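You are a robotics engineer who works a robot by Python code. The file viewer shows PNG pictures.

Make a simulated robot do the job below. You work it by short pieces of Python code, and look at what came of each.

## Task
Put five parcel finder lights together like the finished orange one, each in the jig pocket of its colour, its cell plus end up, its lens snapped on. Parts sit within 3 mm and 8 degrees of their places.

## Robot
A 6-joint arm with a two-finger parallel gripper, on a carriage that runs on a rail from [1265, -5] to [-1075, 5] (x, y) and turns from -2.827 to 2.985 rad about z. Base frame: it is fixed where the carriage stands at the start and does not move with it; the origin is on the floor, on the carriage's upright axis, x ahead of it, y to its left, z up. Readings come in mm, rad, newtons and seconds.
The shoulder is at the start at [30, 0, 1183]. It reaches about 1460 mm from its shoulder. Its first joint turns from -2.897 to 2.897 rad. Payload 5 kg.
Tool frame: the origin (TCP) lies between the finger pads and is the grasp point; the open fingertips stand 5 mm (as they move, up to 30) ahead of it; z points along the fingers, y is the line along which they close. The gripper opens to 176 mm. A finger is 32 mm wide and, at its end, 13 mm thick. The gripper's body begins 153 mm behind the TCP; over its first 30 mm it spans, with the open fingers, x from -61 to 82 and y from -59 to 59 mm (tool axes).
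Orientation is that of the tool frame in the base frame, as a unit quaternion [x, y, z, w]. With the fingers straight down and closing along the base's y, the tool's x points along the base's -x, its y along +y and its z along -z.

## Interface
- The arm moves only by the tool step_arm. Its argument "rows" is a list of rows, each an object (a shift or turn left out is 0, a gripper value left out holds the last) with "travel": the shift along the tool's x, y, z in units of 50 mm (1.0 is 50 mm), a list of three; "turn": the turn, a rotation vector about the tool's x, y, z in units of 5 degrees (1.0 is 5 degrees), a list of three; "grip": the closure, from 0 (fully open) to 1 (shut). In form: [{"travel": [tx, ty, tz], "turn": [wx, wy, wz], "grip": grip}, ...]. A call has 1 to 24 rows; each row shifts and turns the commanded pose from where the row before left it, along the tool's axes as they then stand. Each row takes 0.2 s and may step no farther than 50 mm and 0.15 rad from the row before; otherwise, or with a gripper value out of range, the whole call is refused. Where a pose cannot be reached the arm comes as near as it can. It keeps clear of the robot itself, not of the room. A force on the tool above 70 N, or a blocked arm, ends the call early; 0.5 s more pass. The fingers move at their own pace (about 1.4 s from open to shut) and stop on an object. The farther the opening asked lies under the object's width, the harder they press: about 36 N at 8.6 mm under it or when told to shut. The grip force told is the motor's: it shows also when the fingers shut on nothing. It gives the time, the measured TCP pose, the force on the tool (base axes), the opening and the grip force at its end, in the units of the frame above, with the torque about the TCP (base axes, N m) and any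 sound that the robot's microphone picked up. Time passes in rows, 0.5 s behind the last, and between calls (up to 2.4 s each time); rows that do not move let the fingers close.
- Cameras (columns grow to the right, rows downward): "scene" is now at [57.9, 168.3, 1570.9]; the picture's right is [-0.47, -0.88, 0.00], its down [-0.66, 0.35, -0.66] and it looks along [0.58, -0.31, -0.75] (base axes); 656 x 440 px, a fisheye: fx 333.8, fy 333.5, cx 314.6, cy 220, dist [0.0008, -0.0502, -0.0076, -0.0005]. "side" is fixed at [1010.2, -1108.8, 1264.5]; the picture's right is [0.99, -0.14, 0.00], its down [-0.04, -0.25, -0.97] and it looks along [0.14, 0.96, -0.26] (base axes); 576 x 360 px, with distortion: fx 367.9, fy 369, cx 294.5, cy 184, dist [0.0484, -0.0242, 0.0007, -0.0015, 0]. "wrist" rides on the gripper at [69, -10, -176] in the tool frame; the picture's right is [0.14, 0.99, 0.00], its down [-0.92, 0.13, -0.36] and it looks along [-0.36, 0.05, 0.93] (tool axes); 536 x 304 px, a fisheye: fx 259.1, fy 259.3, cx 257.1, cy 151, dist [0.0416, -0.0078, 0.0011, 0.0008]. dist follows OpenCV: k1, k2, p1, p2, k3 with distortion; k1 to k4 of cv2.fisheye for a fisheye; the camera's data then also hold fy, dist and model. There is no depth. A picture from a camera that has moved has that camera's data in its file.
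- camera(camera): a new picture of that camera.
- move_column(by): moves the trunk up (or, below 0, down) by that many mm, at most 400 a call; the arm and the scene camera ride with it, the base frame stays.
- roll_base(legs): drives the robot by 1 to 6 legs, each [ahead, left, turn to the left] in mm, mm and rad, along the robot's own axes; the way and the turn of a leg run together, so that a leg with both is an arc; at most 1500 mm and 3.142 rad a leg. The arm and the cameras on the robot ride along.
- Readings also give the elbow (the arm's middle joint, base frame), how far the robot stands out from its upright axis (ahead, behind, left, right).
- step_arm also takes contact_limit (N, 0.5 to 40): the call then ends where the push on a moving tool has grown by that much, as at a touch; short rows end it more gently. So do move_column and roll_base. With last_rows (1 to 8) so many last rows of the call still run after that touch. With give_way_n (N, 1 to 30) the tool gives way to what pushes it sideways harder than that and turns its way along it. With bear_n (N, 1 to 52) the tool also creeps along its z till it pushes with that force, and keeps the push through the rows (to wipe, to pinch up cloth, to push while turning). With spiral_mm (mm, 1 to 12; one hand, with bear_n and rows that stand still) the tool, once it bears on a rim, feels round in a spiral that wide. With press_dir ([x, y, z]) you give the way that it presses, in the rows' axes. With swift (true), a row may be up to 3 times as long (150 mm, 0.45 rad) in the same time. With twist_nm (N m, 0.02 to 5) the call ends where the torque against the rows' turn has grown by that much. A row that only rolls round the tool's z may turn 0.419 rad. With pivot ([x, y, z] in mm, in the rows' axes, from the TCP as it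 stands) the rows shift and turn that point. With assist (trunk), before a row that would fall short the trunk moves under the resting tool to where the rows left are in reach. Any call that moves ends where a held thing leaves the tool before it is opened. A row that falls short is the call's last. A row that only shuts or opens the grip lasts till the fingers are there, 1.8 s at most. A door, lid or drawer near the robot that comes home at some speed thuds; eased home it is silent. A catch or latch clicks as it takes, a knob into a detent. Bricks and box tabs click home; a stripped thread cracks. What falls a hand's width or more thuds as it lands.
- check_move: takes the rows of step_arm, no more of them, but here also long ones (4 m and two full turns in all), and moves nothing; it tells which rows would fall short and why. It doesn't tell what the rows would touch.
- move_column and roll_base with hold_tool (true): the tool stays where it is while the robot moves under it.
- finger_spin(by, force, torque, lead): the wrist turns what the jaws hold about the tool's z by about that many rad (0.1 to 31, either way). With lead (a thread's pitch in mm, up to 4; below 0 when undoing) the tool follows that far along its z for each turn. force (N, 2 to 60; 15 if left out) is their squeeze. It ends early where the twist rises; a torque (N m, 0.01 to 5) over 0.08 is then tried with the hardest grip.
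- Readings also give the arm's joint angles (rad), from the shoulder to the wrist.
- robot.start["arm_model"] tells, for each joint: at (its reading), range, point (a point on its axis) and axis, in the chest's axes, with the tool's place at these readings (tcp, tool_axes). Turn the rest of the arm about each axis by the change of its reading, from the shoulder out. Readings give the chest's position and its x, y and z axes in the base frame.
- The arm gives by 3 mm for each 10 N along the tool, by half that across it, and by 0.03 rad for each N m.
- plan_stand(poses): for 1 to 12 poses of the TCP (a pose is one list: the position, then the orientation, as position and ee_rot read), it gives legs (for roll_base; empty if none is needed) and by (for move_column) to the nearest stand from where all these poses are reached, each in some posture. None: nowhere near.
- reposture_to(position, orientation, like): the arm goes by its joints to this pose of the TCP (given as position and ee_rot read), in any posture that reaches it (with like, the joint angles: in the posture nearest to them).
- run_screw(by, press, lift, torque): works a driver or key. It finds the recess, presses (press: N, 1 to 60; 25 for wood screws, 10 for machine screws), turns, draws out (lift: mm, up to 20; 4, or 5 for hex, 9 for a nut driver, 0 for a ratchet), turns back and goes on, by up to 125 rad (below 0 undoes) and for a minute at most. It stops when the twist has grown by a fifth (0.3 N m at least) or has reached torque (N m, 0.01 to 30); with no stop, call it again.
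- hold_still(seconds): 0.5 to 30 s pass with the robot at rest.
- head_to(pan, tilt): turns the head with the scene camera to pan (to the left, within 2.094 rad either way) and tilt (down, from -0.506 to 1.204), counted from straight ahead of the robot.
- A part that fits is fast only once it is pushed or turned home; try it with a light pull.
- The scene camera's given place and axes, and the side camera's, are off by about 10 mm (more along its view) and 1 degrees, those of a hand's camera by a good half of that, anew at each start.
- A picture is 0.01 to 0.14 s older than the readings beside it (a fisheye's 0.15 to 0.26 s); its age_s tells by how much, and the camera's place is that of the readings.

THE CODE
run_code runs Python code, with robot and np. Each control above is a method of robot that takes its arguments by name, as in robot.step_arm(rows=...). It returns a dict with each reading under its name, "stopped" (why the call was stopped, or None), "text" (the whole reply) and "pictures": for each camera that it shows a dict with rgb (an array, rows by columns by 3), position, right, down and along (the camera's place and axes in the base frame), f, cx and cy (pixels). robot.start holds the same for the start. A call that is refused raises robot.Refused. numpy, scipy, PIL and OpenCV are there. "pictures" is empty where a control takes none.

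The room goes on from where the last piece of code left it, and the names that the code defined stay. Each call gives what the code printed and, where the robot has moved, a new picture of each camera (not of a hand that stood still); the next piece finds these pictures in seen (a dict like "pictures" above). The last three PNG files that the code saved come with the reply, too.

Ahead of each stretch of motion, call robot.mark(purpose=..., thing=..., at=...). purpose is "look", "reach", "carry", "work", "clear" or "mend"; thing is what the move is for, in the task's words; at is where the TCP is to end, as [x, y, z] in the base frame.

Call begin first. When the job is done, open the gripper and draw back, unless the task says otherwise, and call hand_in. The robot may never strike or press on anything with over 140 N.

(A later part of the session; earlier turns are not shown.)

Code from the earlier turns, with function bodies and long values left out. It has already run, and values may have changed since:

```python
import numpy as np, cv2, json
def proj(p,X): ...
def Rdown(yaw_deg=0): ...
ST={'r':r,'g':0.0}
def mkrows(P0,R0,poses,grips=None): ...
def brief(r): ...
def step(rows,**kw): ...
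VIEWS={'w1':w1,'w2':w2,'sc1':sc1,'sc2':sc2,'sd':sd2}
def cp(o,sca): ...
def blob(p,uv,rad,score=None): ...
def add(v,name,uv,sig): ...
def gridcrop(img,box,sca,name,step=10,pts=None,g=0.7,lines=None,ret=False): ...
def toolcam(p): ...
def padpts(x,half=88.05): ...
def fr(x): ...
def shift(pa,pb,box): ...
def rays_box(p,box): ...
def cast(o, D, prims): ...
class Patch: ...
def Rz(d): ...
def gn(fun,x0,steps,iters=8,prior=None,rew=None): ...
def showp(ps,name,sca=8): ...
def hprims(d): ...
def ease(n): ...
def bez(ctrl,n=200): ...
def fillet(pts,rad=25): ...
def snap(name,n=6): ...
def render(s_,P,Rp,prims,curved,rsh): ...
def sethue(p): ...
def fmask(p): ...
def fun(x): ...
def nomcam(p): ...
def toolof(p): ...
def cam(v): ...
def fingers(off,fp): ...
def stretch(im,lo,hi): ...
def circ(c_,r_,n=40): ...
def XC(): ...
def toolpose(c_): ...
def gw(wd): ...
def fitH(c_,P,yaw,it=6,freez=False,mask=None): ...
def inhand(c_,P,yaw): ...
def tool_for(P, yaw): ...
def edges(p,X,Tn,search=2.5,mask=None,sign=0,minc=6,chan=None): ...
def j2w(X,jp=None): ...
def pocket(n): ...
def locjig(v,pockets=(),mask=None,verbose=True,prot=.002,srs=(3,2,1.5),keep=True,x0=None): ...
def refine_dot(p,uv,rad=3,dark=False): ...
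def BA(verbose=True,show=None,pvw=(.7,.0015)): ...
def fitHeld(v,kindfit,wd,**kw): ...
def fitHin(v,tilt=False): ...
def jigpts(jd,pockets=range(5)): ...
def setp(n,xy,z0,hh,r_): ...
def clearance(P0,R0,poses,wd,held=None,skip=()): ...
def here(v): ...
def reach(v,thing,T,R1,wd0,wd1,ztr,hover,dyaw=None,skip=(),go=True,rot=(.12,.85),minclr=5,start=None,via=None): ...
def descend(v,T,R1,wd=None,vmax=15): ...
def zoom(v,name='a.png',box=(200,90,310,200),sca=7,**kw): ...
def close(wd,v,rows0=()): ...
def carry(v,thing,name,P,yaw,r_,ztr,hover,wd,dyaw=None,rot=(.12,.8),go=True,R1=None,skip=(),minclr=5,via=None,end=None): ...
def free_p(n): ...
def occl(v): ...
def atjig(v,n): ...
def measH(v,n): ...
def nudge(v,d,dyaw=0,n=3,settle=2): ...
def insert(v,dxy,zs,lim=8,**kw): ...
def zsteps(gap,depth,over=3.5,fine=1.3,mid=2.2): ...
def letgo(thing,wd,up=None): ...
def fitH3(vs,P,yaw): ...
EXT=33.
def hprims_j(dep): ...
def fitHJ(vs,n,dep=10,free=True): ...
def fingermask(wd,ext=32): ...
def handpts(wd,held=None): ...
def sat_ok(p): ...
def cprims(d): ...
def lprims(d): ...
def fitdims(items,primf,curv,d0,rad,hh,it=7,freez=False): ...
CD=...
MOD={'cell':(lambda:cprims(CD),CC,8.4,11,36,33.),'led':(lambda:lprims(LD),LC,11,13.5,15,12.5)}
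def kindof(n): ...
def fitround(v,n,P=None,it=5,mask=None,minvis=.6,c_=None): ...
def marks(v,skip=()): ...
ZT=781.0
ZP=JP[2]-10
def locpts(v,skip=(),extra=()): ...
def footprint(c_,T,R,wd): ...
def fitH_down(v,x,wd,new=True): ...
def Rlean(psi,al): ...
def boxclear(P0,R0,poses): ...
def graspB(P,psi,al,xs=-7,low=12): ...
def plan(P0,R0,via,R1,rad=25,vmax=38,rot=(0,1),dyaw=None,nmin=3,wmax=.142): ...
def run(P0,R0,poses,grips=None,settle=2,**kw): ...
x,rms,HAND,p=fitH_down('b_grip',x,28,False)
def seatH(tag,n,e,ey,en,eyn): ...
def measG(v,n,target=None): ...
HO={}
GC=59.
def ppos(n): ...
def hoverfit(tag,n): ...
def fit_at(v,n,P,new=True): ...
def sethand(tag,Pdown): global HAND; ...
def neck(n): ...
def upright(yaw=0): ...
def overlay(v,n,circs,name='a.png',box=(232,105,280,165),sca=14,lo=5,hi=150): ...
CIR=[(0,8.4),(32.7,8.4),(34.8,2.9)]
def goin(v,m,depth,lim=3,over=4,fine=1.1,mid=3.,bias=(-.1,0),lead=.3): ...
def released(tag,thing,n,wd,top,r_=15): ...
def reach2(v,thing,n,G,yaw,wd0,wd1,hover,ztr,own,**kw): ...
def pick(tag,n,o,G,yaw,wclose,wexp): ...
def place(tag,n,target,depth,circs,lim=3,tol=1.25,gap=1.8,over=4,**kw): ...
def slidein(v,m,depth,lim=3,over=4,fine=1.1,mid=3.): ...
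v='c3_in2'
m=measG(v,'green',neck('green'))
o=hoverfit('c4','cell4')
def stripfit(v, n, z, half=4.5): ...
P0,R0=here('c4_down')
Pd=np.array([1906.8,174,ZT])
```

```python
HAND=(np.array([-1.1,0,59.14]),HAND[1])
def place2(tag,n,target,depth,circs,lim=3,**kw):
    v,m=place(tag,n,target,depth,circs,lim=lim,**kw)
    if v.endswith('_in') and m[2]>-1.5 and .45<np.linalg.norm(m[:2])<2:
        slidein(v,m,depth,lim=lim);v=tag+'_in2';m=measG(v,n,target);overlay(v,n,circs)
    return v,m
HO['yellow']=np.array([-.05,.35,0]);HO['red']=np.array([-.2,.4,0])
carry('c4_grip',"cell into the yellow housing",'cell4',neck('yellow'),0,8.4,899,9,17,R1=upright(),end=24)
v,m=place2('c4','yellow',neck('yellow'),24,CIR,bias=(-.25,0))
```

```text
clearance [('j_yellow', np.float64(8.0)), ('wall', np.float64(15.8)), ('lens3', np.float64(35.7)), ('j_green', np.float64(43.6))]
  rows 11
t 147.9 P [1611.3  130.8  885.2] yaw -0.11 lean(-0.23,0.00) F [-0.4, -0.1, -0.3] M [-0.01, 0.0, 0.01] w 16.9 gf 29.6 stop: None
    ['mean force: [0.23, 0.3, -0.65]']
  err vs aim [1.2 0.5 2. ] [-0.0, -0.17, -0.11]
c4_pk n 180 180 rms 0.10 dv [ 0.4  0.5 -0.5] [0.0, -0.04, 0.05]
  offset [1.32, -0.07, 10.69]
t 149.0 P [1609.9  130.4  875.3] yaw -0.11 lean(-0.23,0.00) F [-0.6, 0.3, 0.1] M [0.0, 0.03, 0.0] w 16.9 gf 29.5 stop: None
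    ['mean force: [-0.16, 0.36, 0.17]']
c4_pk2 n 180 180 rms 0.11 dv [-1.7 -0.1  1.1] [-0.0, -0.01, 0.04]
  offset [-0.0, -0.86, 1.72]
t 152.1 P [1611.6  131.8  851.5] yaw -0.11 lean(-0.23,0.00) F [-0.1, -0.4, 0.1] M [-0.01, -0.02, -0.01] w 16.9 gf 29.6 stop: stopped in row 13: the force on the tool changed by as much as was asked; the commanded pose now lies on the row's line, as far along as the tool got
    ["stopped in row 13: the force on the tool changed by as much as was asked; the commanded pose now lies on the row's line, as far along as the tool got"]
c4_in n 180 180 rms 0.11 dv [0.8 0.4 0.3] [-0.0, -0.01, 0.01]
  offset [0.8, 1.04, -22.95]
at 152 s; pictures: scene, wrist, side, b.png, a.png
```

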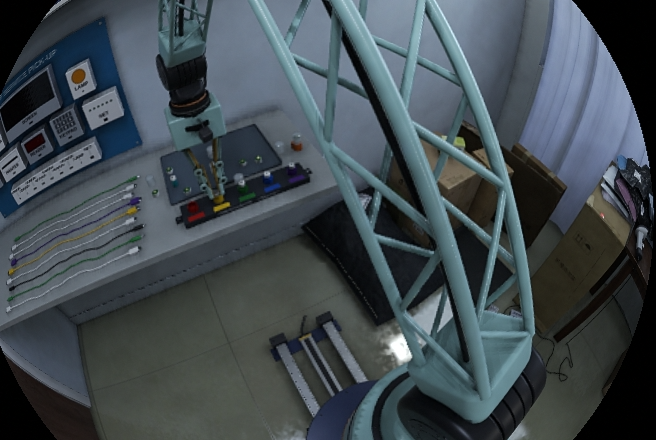

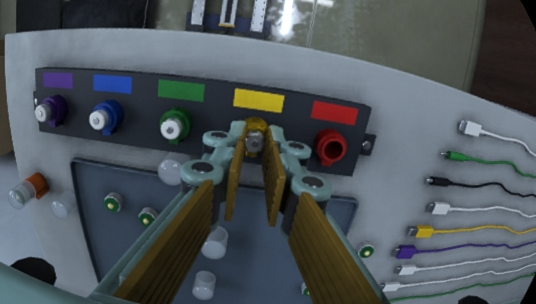

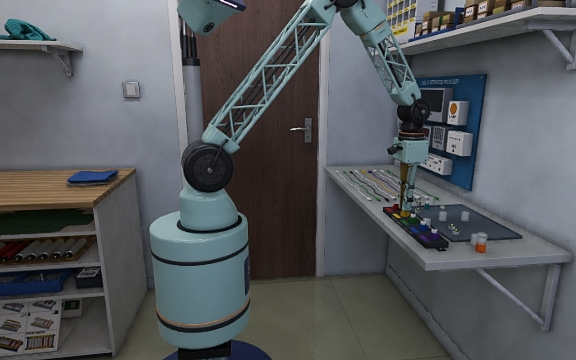

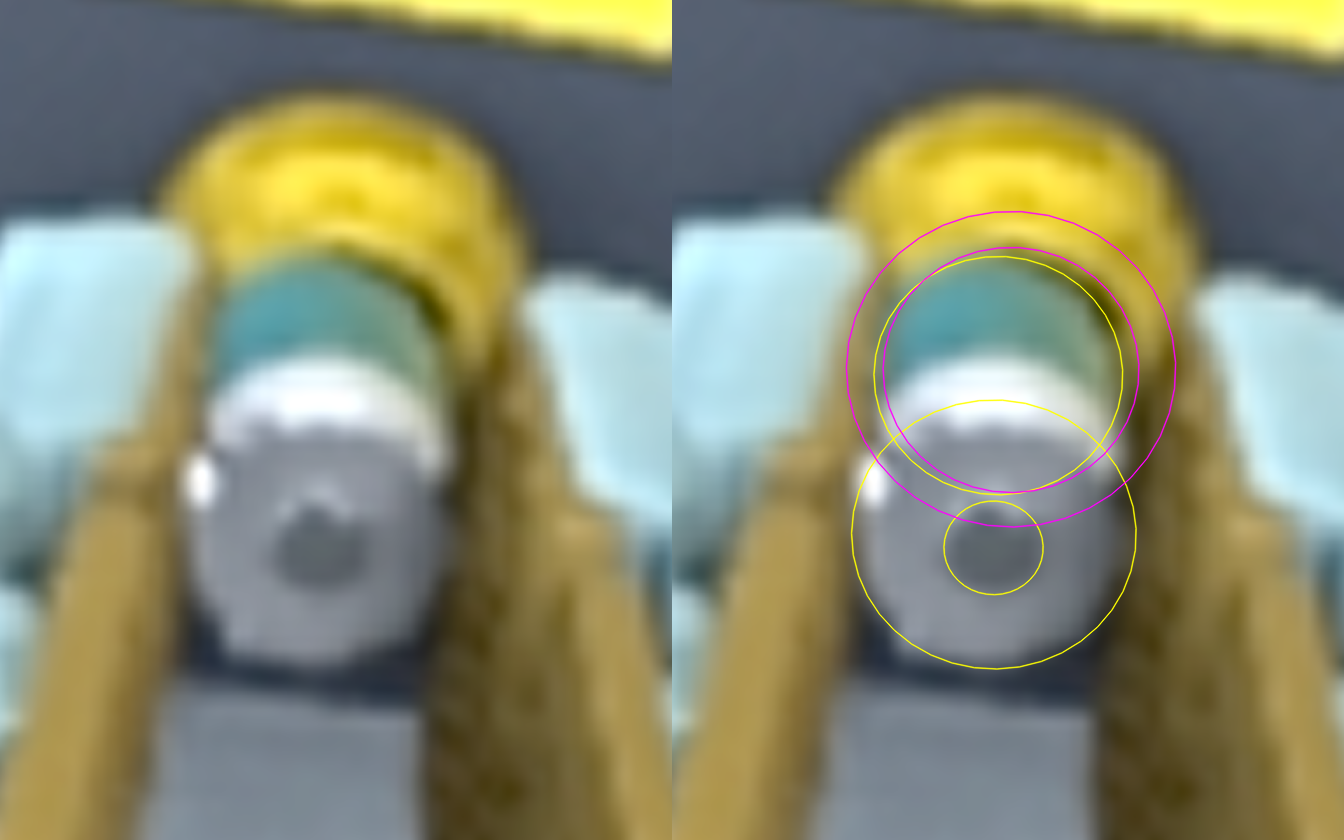

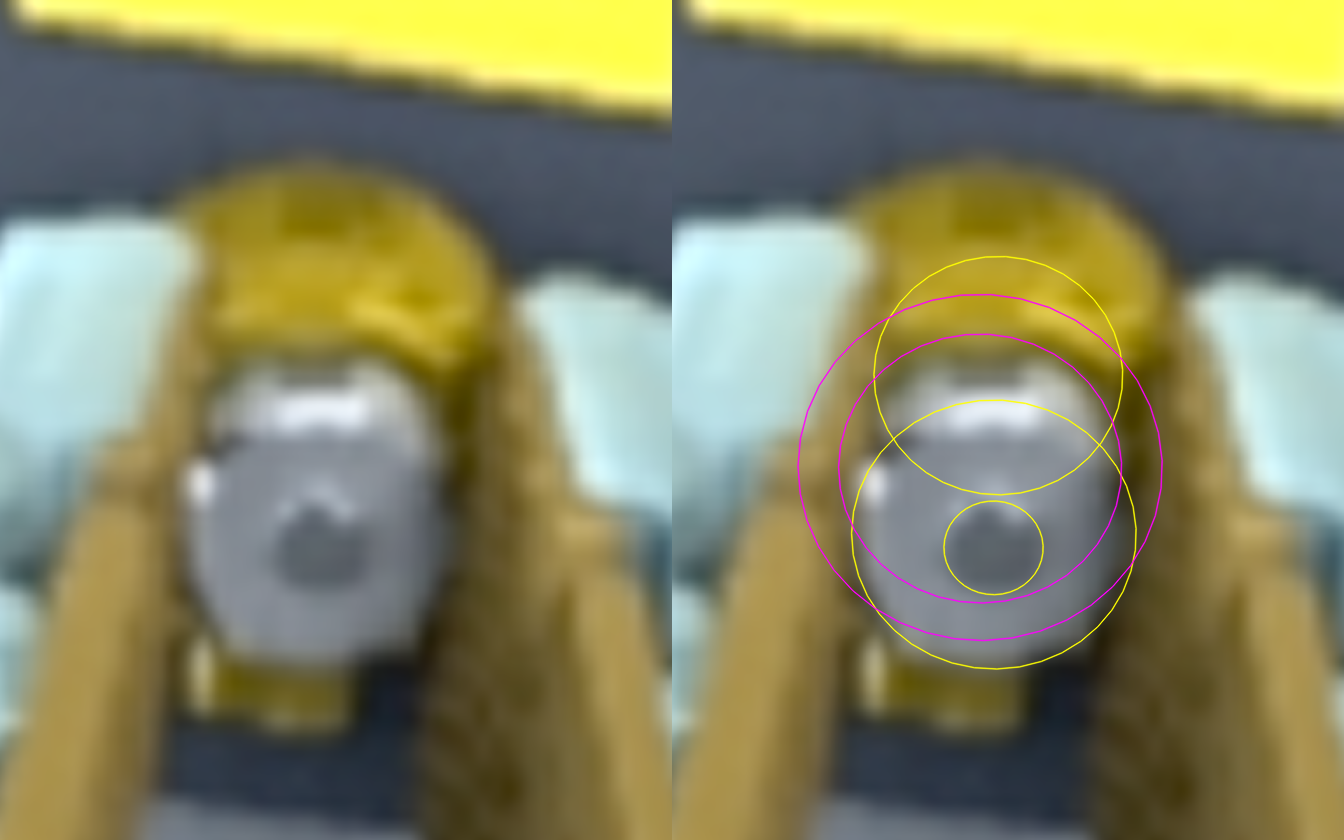

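```python
released('c4',"cell in the yellow housing",'yellow',31,ZP+40);zoom('c4_rel','b.png',g=.6)
reach('c4_rel',"cell for the red light",ppos('cell5')+[0,0,GC],Rdown(0),31,31,884,27,skip=('j_yellow',))
o=hoverfit('c5','cell5')
if o[2]<9 and np.linalg.norm((o[0]-ppos('cell5'))[:2])<2.5: ok=pick('c5','cell5',o,GC,0,7.5,16.7);print(ok)
if ok: stripfit('c5_grip','cell5',HAND[0][2])
```

```text
t 152.7 P [1611.6  131.8  851.5] yaw -0.11 lean(-0.23,0.00) F [-1.0, -0.1, 0.3] M [-0.02, -0.01, 0.03] w 31.5 gf 0.0 stop: None
    ['mean force: [0.0, 0.08, 0.05]']
c4_rel n 180 180 rms 0.11 dv [0.7 0.5 0.3] [-0.0, 0.01, -0.01]
  clearance [('cell5', np.float64(19.1)), ('j_green', np.float64(27.1)), ('j_red', np.float64(27.2)), ('lens2', np.float64(44.8))]
  rows 7
t 154.7 P [1754.2  233.3  868.1] yaw 0.46 lean(0.00,-0.46) F [0.5, -0.1, 0.4] M [-0.01, 0.01, -0.02] w 31.5 gf 0.0 stop: None
    ['mean force: [0.62, 0.48, -0.68]']
  err vs aim [0.1 1.2 1.1] [-0.46, 0.0, 0.46]
  loc c5_hover ['led1', 'led2', 'led3', 'led4', 'led5'] res [-0.1, 0.1, -0.0, -0.1, 0.1, 0.0, -0.2, -0.1, 0.2, 0.1] tool [1753.7  233.3  868.7]
   cell5 [1754.   232.1  781. ] moved [-0.1 -0.1] rms 4.1 tool [1753.7  233.3  868.7]
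t 156.0 P [1752.7  231.2  838.3] yaw -0.34 lean(0.00,0.23) F [-0.6, 0.5, 0.3] M [-0.04, -0.03, -0.02] w 31.5 gf 0.1 stop: None
  err vs aim [-1.3 -0.9 -1.7] [0.23, -0.0, -0.34]
  loc c5_down ['led1', 'led2', 'led3', 'led4', 'led5'] res [0.0, 0.0, -0.0, -0.1, 0.1, 0.0, -0.3, -0.1, 0.1, 0.1] tool [1752.5  230.9  838.7]
   c5_down [1754.1  232.3  781. ] rms 5.5 in tool [-1.5, 1.28, 57.76]
t 156.9 P [1752.7  231.   838.4] yaw -0.34 lean(0.00,0.23) F [0.4, -0.2, -0.8] M [0.01, -0.01, 0.02] w 16.8 gf 30.2 stop: None
    ['mean force: [0.12, -0.14, 0.12]']
  loc c5_grip ['led1', 'led2', 'led3', 'led4', 'led5'] res [0.1, -0.1, -0.0, 0.1, -0.0, -0.0, -0.2, -0.1, 0.1, 0.1] tool [1752.2  231.4  838.2]
  HAND [-1.76, 0.0, 57.18]
True
  strip x -1.84 rms 3.0 (HAND -1.76)
at 157 s; pictures: scene, wrist, side, b.png, a.png
```

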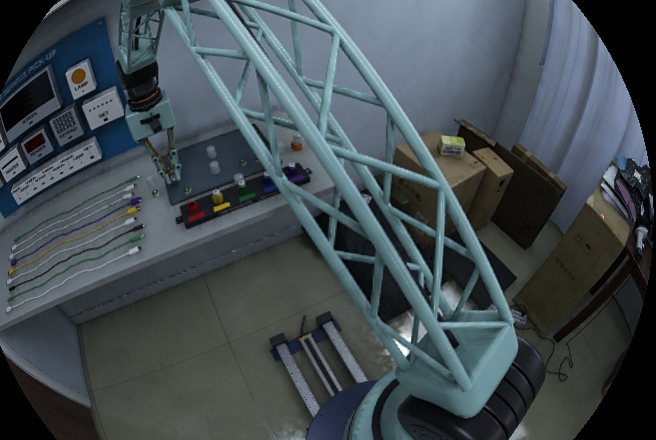

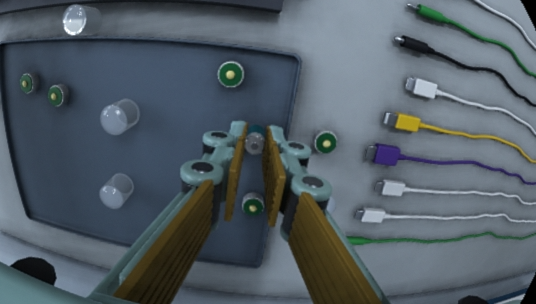

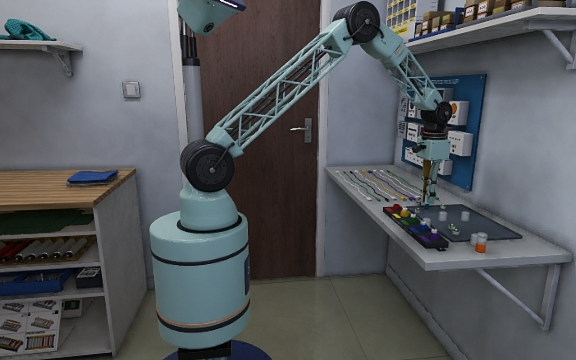

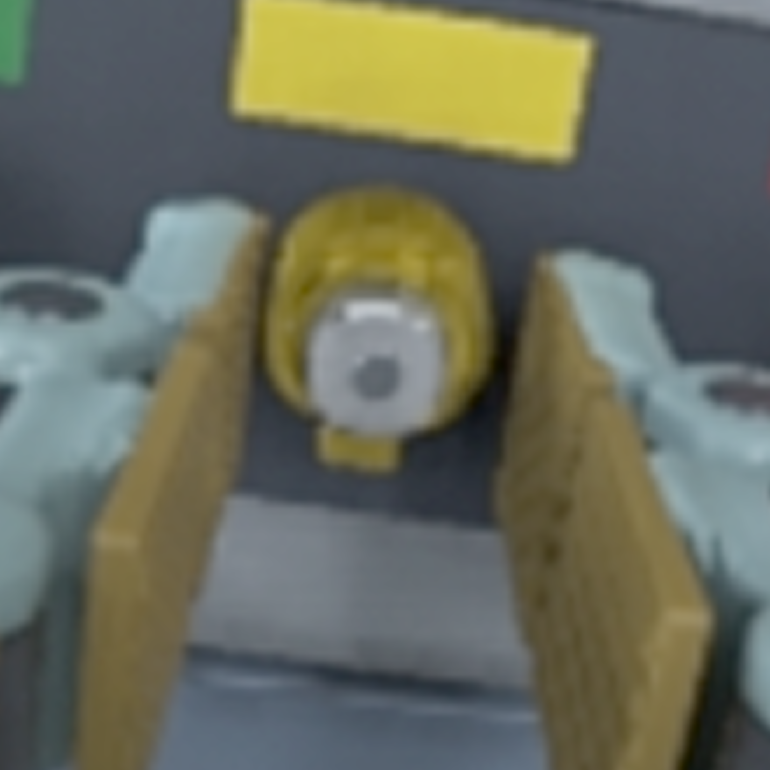

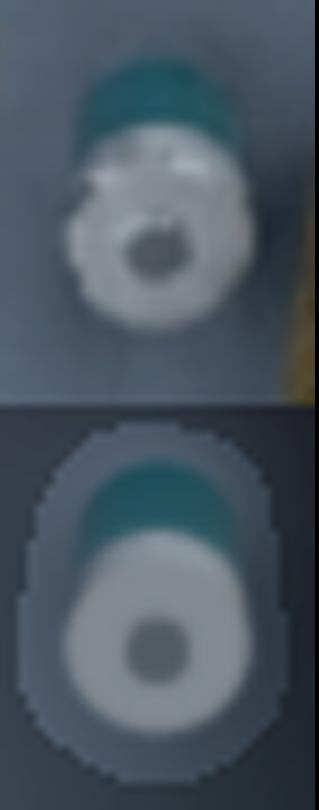

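```python
carry('c5_grip',"cell into the red housing",'cell5',neck('red'),0,8.4,896,9,17,R1=upright(),end=24)
v,m=place2('c5','red',neck('red'),24,CIR,bias=(-.25,0))
```

```text
clearance [('j_red', np.float64(8.6)), ('led3', np.float64(25.8)), ('led5', np.float64(38.0)), ('j_yellow', np.float64(42.5))]
  rows 7
t 159.0 P [1609.6  199.2  881.5] yaw 0.23 lean(-0.11,0.11) F [0.4, 0.5, 0.6] M [0.0, 0.01, -0.02] w 16.8 gf 29.9 stop: None
    ['mean force: [0.32, -0.14, -0.22]']
  err vs aim [ 0.6 -3.2  0.3] [0.11, 0.22, 0.23]
c5_pk n 180 180 rms 0.09 dv [ 0.6  1.2 -0.5] [-0.0, -0.01, -0.02]
  offset [-0.41, -2.59, 8.63]
t 160.1 P [1612.   204.4  874.5] yaw 0.23 lean(-0.11,0.11) F [0.6, -1.1, 0.1] M [0.0, 0.0, 0.0] w 16.8 gf 29.9 stop: None
    ['mean force: [0.12, 0.08, -0.14]']
c5_pk2 n 180 180 rms 0.10 dv [-0.9 -1.6  1.2] [0.0, -0.01, 0.04]
  offset [1.15, 0.58, 1.57]
t 161.0 P [1609.6  202.5  873.3] yaw 0.23 lean(-0.11,0.11) F [-0.2, -0.1, 0.5] M [0.0, 0.02, -0.01] w 16.8 gf 29.8 stop: None
    ['mean force: [0.31, 0.25, -0.33]']
c5_pk3 n 180 180 rms 0.10 dv [-0.9 -0.4  1.1] [0.0, -0.0, -0.05]
  offset [-0.1, 0.68, 1.28]
t 164.5 P [1610.4  202.   848.4] yaw 0.23 lean(-0.11,0.11) F [-0.3, 0.4, -0.4] M [-0.03, -0.02, -0.01] w 16.8 gf 29.6 stop: stopped in row 15: the force on the tool changed by as much as was asked; the commanded pose now lies on the row's line, as far along as the tool got
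    ["stopped in row 15: the force on the tool changed by as much as was asked; the commanded pose now lies on the row's line, as far along as the tool got"]
c5_in n 180 180 rms 0.09 dv [-0.4 -0.7 -0.1] [0.0, -0.02, 0.01]
  offset [0.55, -0.25, -24.08]
at 165 s; pictures: scene, wrist, side, b.png, a.png
```

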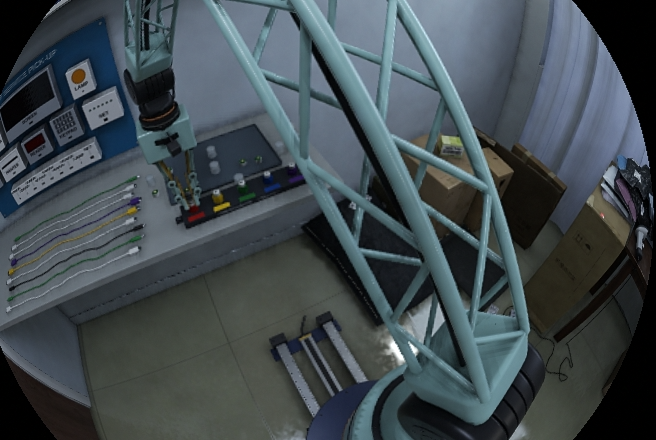

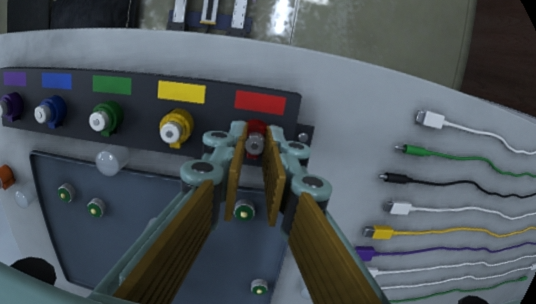

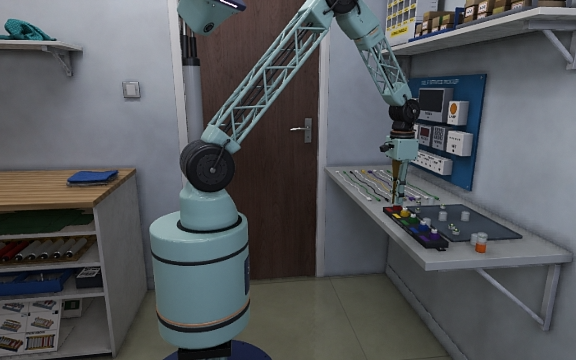

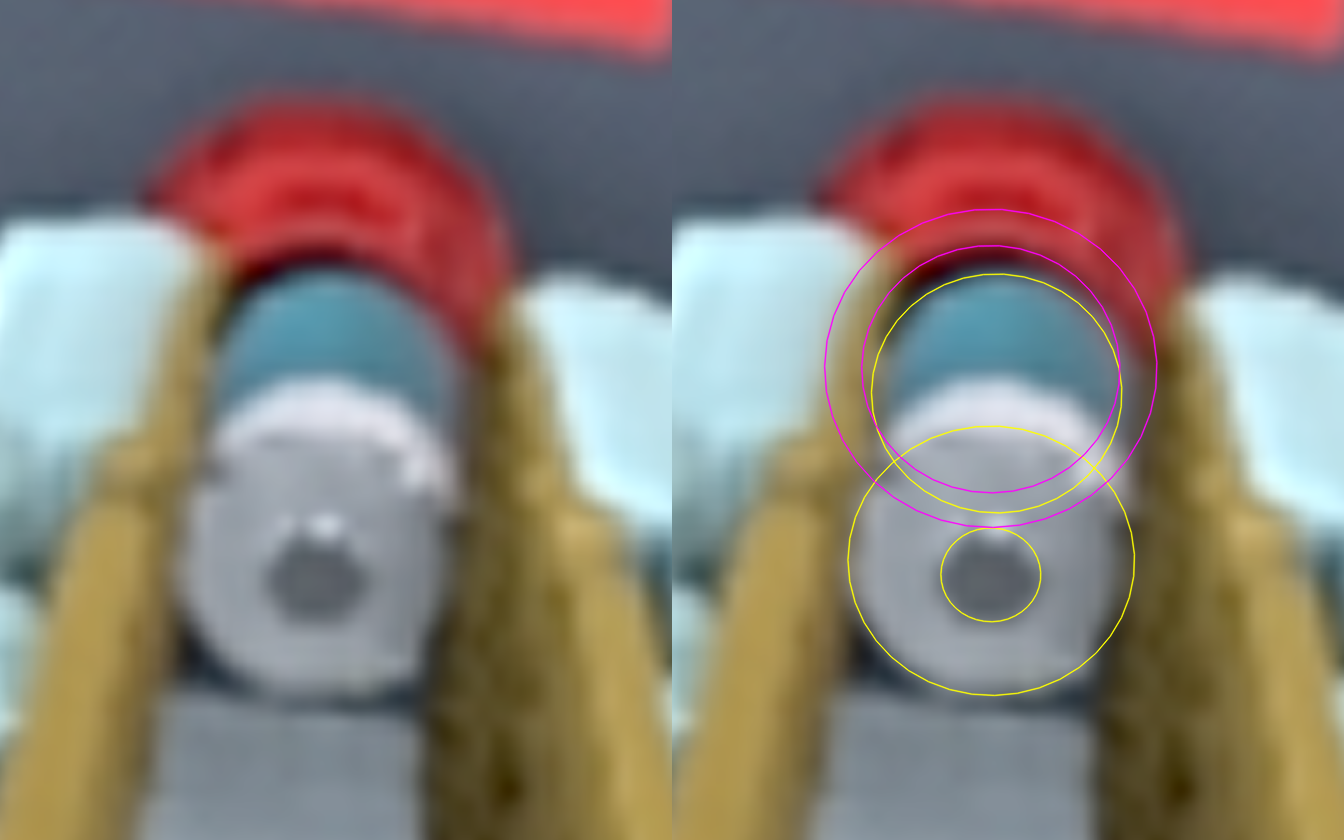

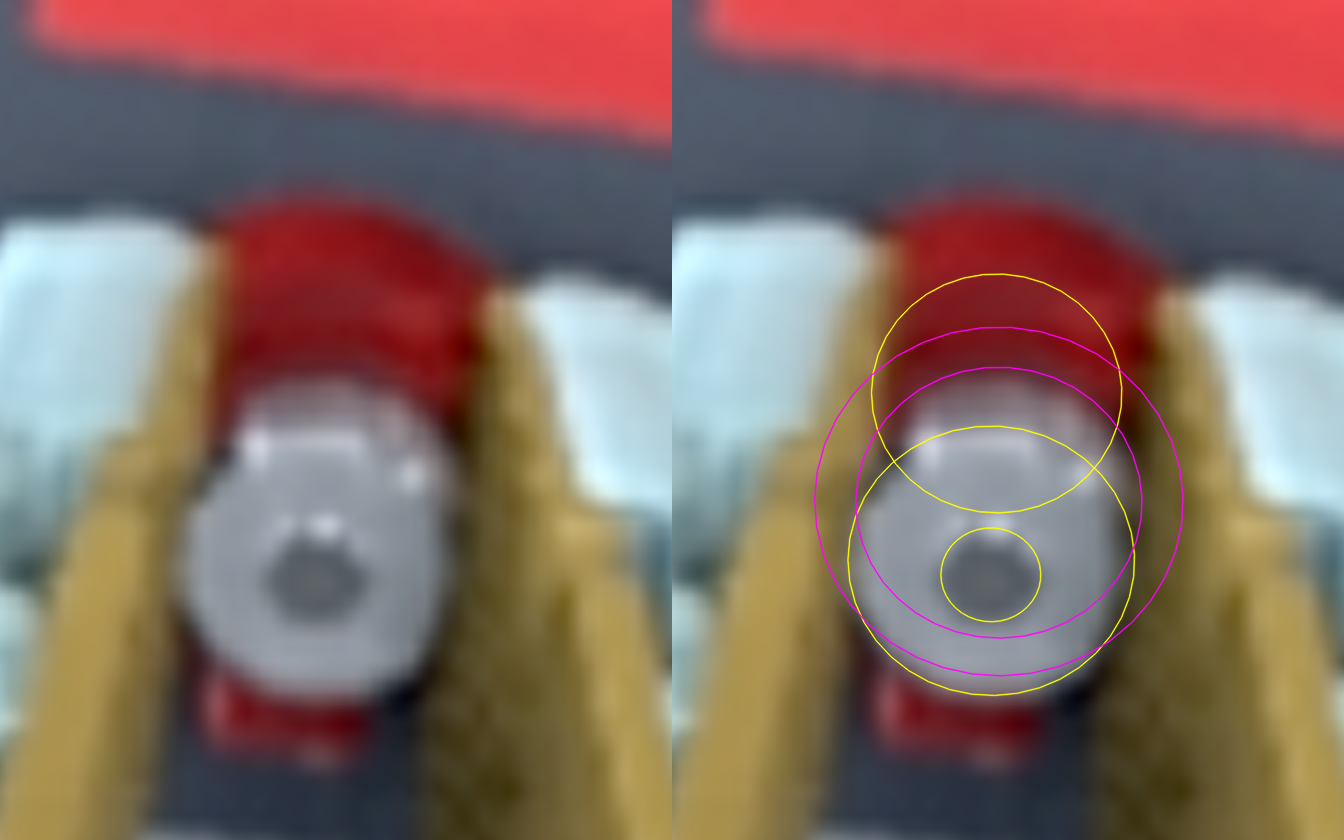

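```python
released('c5',"cell in the red housing",'red',35,ZP+40)
ln=lambda c_,z:[proj(c_,np.array([[x0+(x1-x0)*t,y0+(y1-y0)*t,z] for t in np.linspace(0,1,30)])) for x0,y0,x1,y1 in[(1676,-87,1676,265),(1676,265,1927,265),(1927,265,1927,-87),(1927,-87,1676,-87)]]
gridcrop(VIEWS['c5_grip']['rgb'],(130,20,350,290),4.5,'a.png',g=.6,lines=ln(cam('c5_grip'),786))
gridcrop(VIEWS['c4_grip']['rgb'],(280,0,440,180),6,'b.png',g=.55,lines=ln(cam('c4_grip'),786))
# cell tops in the housings
def topprims(): return [('cyl',3,4,CD[0],0,8.7),('cyl',5,5,CD[3],8.7,8.7+CD[4])]
def fittop(vs,n,free=False):
    P=neck(n);ps=[Patch(cam(v),P+[0,0,3],8.6,7,fingermask(VIEWS[v]['gw'])) for v in vs]
    def pr(y): return [('cyl',1,2,11.2,-6,0)]+[('cyl',3,4,CD[0],0,y),('cyl',5,5,CD[3],y,y+CD[4])]
    x,sg,rms=gn(lambda y:np.concatenate([p.render(P+np.r_[y[:2],0],np.eye(3),pr(y[2] if free else 8.7),{1,3},11) for p in ps]),[0,0,8.7][:3 if free else 2],[.3]*(3 if free else 2),6,rew=lambda:[p.reweight() for p in ps]);return x,rms,ps
CT={};pp=[]
for n,vs in dict(blue=['c2_rel','c1_rel','c3_rel'],purple=['c1_rel','c3_rel','c4_rel'],green=['c3_rel','c4_rel','c5_rel'],yellow=['c4_rel','c5_rel'],red=['c5_rel']).items():
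    x,rms,ps=fittop(vs,n,len(vs)>1);x1,rms1,ps=fittop(vs[:1],n);print(n,x.round(2).tolist(),x1.round(2).tolist(),round(rms,1));CT[n]=neck(n)+np.r_[x1,8.7];pp+=ps
showp(pp,'c.png')
```

```text
t 165.3 P [1610.4  202.   848.3] yaw 0.23 lean(-0.11,0.11) F [0.8, 0.6, -0.5] M [-0.03, -0.02, -0.01] w 35.4 gf 0.0 stop: None
    ['mean force: [-0.08, 0.24, 0.12]']
c5_rel n 180 180 rms 0.09 dv [-0.4 -0.6 -0.1] [0.0, -0.03, 0.01]
blue [-0.71, -0.08, 9.51] [-0.39, 0.06] 8.7
purple [-0.18, -1.17, 9.32] [0.03, -1.2] 7.9
green [-0.51, 0.74, 8.97] [-0.43, 0.89] 7.9
yellow [0.82, 0.26, 9.85] [1.34, 0.21] 9.6
red [0.64, 0.67] [0.64, 0.67] 6.8
at 165 s; pictures: scene, wrist, side, a.png, b.png, c.png
```

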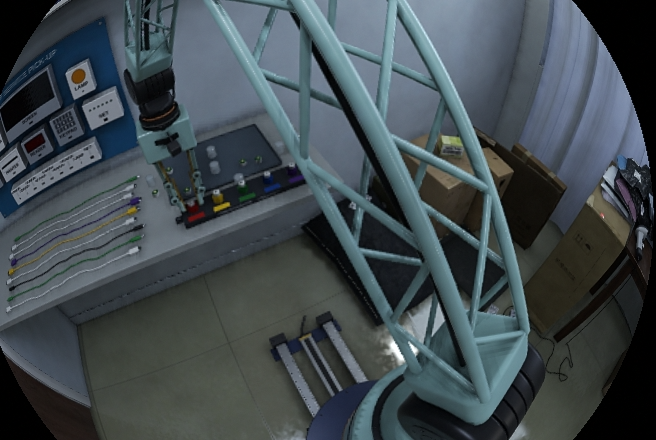

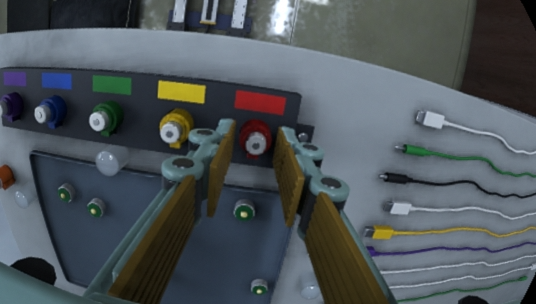

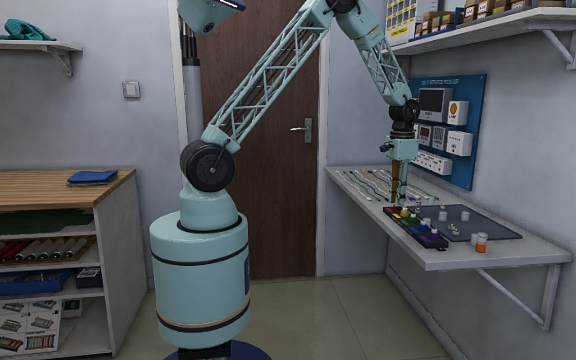

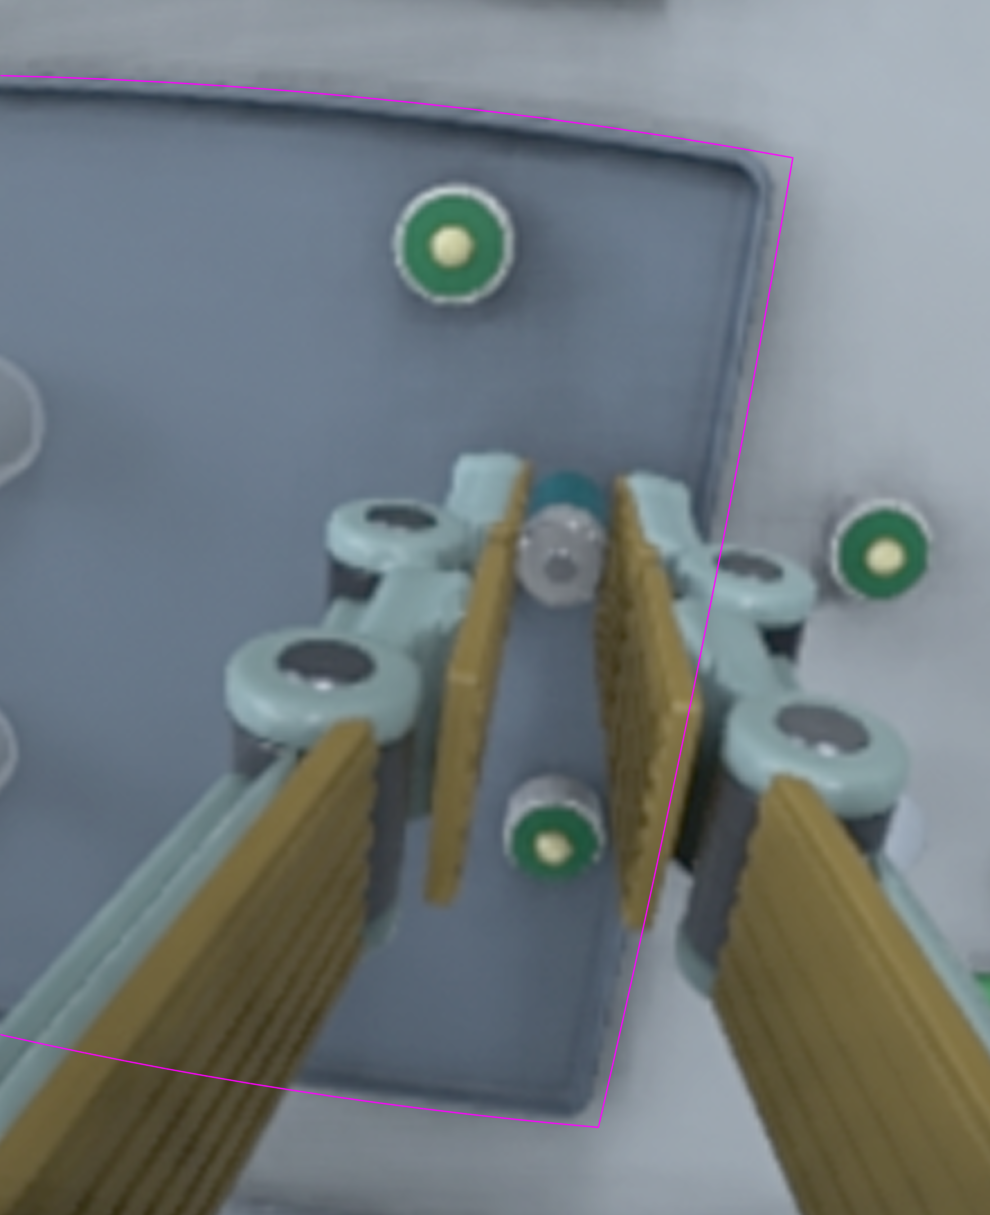

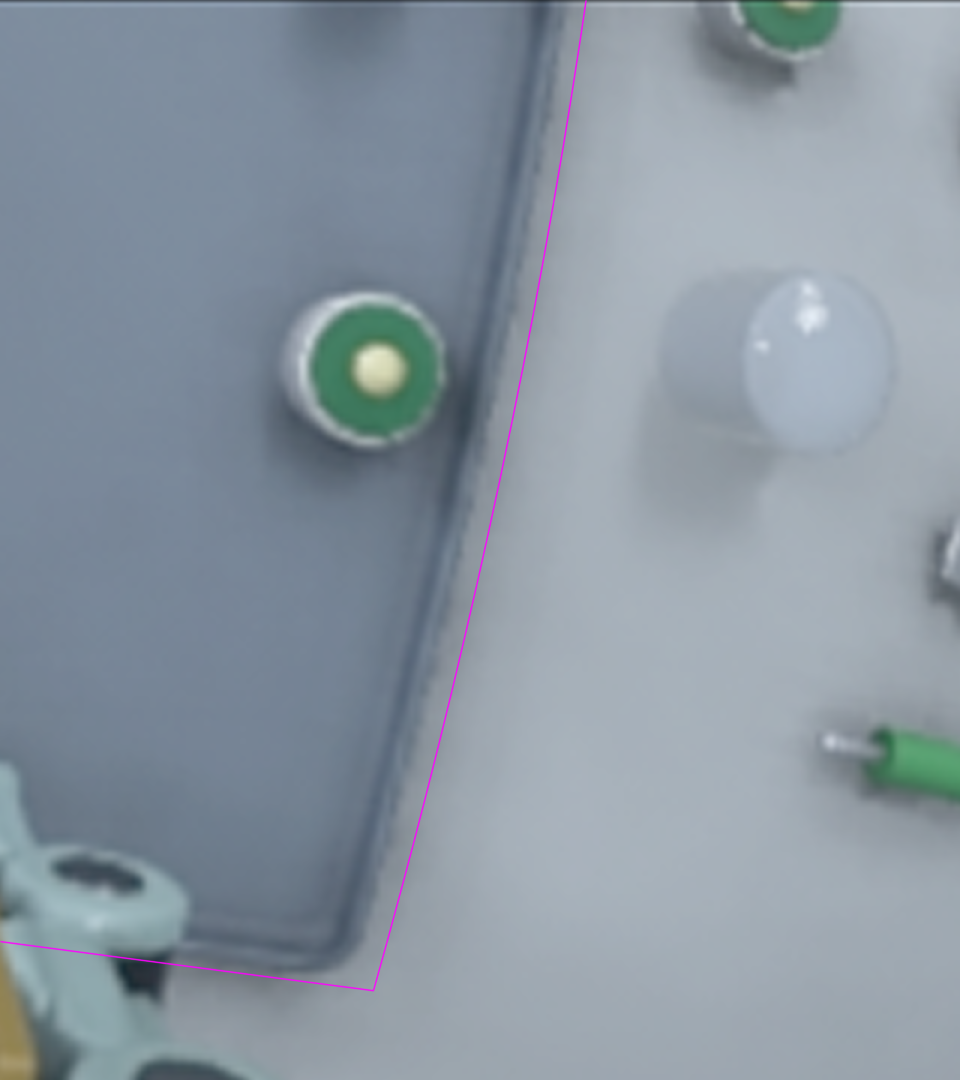

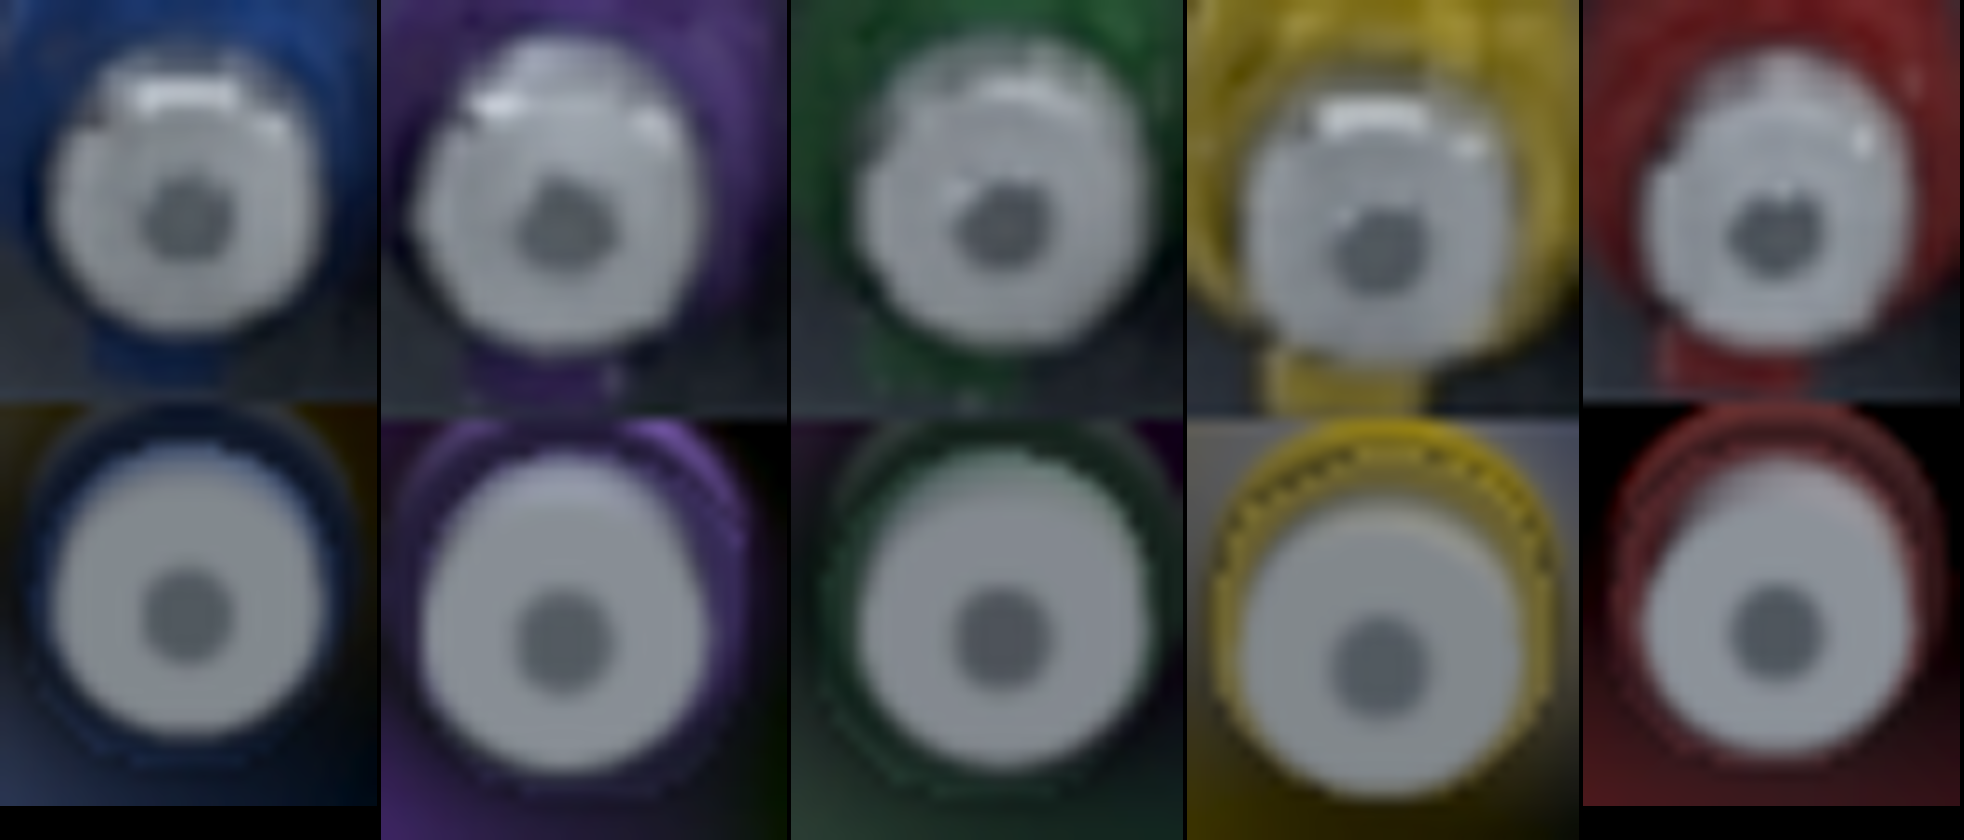

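```python
for n,o_ in dict(blue=(-.63,-.03),purple=(-.17,-1.18),green=(-.58,.8),yellow=(1.05,.23),red=(.45,.67)).items(): CT[n]=neck(n)+np.r_[o_,9.3]
RIM=[np.array(q) for q in [(1678.5,y) for y in np.arange(-86,261,2.)]+[(1923,y) for y in np.arange(-86,261,2.)]+[(x_,260) for x_ in np.arange(1678,1924,2.)]+[(x_,-86.5) for x_ in np.arange(1678,1924,2.)]]
RIM=np.array(RIM)
def rimgap(T,R,wd):
    q=(np.c_[RIM,np.full(len(RIM),T[2]-EXT)]-T)@R
    dx=np.maximum(abs(q[:,0])-16,0);dy=np.maximum(abs(q[:,1])-(wd/2+13),0);return np.hypot(dx,dy).min()-2.2
GL=37.
def pickL(tag,n,o,yaw,off=(0,0),wd=35,G=GL,wclose=13,wexp=22):
    global HAND
    T=o[0]+[off[0],off[1],G];R1=Rdown(yaw);P0,R0=here(tag+'_hover');dz=P0[2]-T[2];print('  rim gap %.1f'%rimgap(T,R1,wd))
    ps_=plan(P0,R0,[T+[0,0,dz*.6],T],R1,rad=dz*.35,vmax=5.2,rot=(0,.5));clearance(P0,R0,ps_,wd,skip=(n,))
    run(P0,R0,ps_,None,settle=1,contact_limit=5)
    o2,ih=fit_at(tag+'_down',n,o[0]);want=R1.T@(o[0]-T);err=ih[0]-want
    if not(o2[2]<12 and abs(err[:2]).max()<2.6 and abs(ST['r']['wrist_force'][2])<2.5 and abs(err[2])<3.5): showp([o2[3]],'a.png');print('CHECK');return False
    rows0=[]
    if err[2]>1.2 or err[2]<-2.4 or abs(err[1])>1.5:
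        P0,R0=here(tag+'_down');d=R0@[0,err[1]*.8,err[2]*.7];rows0=mkrows(P0,R0,[(P0+d,R0)],[gw(wd-5)])+[{'travel':[0,0,0]}]
    close(wclose,tag+'_grip',rows0);locpts(tag+'_grip',skip=(n,));sethand(tag,o2[0]);xs=stripfit(tag+'_grip',n,HAND[0][2],6)
    HAND=(np.array([.7*xs+.3*HAND[0][0],0,HAND[0][2]]),HAND[1]);showp([o2[3]],'a.png')
    return abs(ST['r']['grip_width']-wexp)<2
reach('c5_rel',"LED module for the red light",ppos('led3')+[2,0,GL],Rdown(0),35,35,876,26,skip=('j_red',))
o=hoverfit('l3','led3')
if o[2]<11 and np.linalg.norm((o[0]-ppos('led3'))[:2])<2.5: ok=pickL('l3','led3',o,0,(2,0));print(ok)
```

```text
clearance [('led3', np.float64(17.3)), ('j_yellow', np.float64(22.5)), ('lens3', np.float64(53.2)), ('led5', np.float64(64.9))]
  rows 5
t 167.0 P [1705.5  200.8  843.9] yaw 0.12 lean(0.23,-0.23) F [0.3, -0.2, -0.4] M [0.01, 0.03, 0.06] w 35.4 gf 0.1 stop: None
    ['mean force: [0.36, 0.08, -0.53]']
  err vs aim [ 1.5 -2.7 -0.1] [-0.23, -0.23, 0.11]
  loc l3_hover ['led1', 'led2', 'led4'] res [0.0, -0.2, 0.0, -0.1, -0.0, 0.3] tool [1704.1  201.5  843.5]
   led3 [1701.7  203.1  781. ] moved [-0.3 -0.4] rms 4.8 tool [1704.1  201.5  843.5]
  rim gap 7.0
  clearance [('lens3', np.float64(45.7)), ('led5', np.float64(53.1)), ('j_red', np.float64(60.7)), ('j_yellow', np.float64(63.3))]
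t 168.8 P [1704.5  205.3  818.3] yaw -0.34 lean(-0.23,-0.11) F [-0.6, -0.7, 0.1] M [0.01, 0.02, 0.01] w 35.4 gf 0.0 stop: None
  err vs aim [0.8 2.2 0.3] [-0.11, 0.23, -0.34]
  loc l3_down ['led1', 'led2', 'led4'] res [-0.1, 0.0, -0.1, 0.0, 0.1, -0.1] tool [1703.4  204.9  818.5]
   l3_down [1702.   203.4  781. ] rms 4.0 in tool [1.15, -1.51, 37.47]
t 169.9 P [1702.1  203.5  818. ] yaw -0.34 lean(-0.11,-0.11) F [-0.6, 0.2, 0.5] M [0.0, 0.02, 0.04] w 22.3 gf 28.2 stop: None
    ['mean force: [-0.11, -0.12, 0.31]']
  loc l3_grip ['led1', 'led2', 'led4'] res [0.2, 0.0, -0.2, 0.1, -0.0, -0.0] tool [1702.8  203.1  817.2]
  HAND [0.62, 0.0, 36.22]
  strip x 0.74 rms 3.6 (HAND 0.62)
True
at 170 s; pictures: scene, wrist, side, a.png
```

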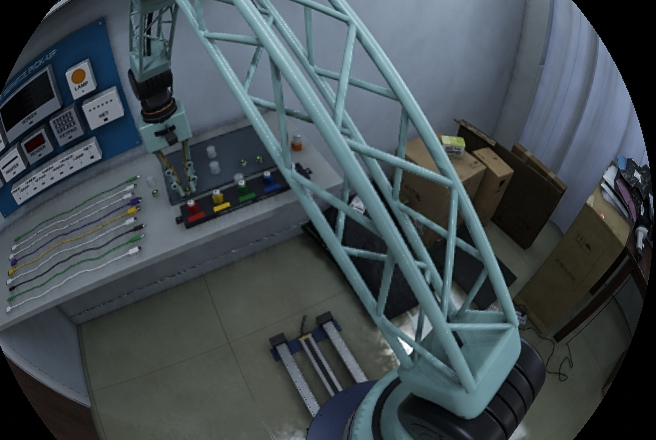

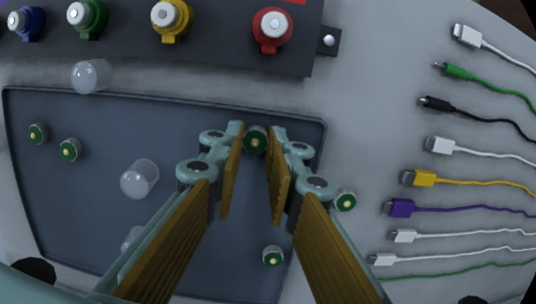

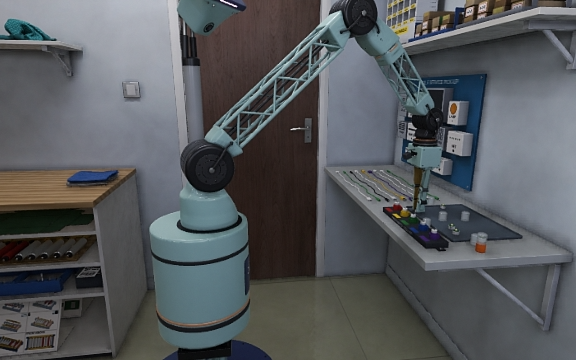

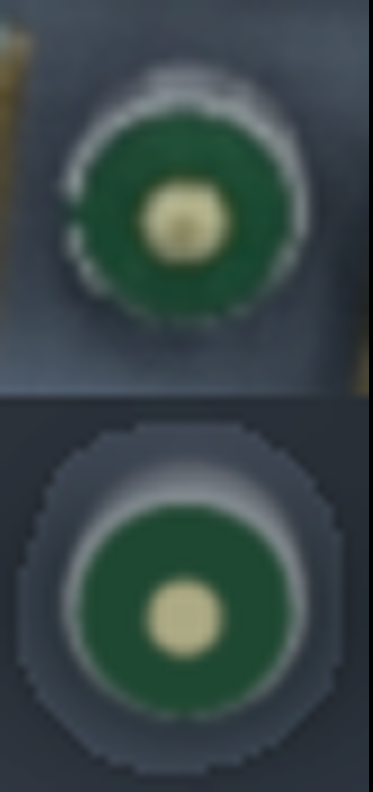

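```python
import inspect
from PIL import Image
Image.fromarray(seen['wrist']['rgb']).resize((1072,608),Image.LANCZOS).save('a.png') if 'wrist' in seen else None
print(seen.keys())
```

```text
dict_keys(['scene', 'wrist', 'side'])
at 170 s; pictures: a.png
```

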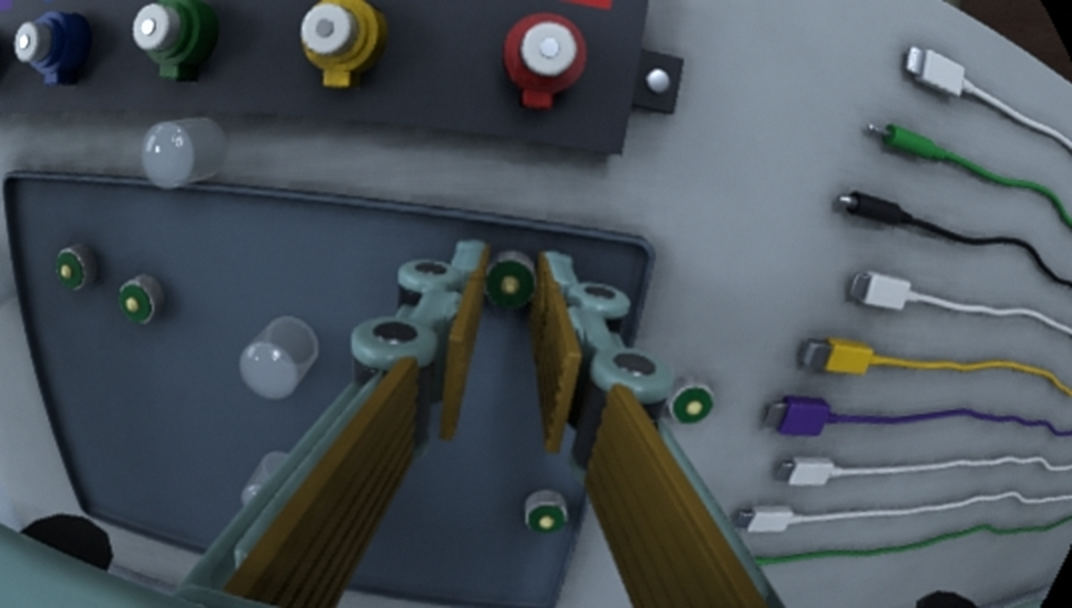

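```python
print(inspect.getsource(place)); print(MOD); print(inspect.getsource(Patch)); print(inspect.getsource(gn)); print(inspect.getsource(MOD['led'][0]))
gridcrop(VIEWS['l3_grip']['rgb'],(0,0,310,60),5,'a.png')
print(list(VIEWS.keys()))
```

```text
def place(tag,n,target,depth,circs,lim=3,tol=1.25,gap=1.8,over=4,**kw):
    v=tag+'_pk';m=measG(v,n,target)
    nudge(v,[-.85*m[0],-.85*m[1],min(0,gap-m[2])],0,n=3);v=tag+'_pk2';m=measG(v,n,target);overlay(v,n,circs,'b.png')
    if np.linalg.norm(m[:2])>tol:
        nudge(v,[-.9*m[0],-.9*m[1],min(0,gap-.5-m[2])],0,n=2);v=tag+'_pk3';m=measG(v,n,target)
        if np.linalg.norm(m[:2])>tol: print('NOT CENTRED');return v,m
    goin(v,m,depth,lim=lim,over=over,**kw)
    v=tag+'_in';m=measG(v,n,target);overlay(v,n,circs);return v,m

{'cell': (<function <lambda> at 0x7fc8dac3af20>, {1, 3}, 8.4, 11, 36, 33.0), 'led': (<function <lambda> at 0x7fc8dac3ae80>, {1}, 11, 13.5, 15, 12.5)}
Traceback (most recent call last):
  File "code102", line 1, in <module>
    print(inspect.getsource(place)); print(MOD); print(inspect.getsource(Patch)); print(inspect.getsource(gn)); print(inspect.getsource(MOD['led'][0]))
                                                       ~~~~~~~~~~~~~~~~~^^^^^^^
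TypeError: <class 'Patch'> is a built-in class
at 170 s; pictures: none, as the robot has not moved
```

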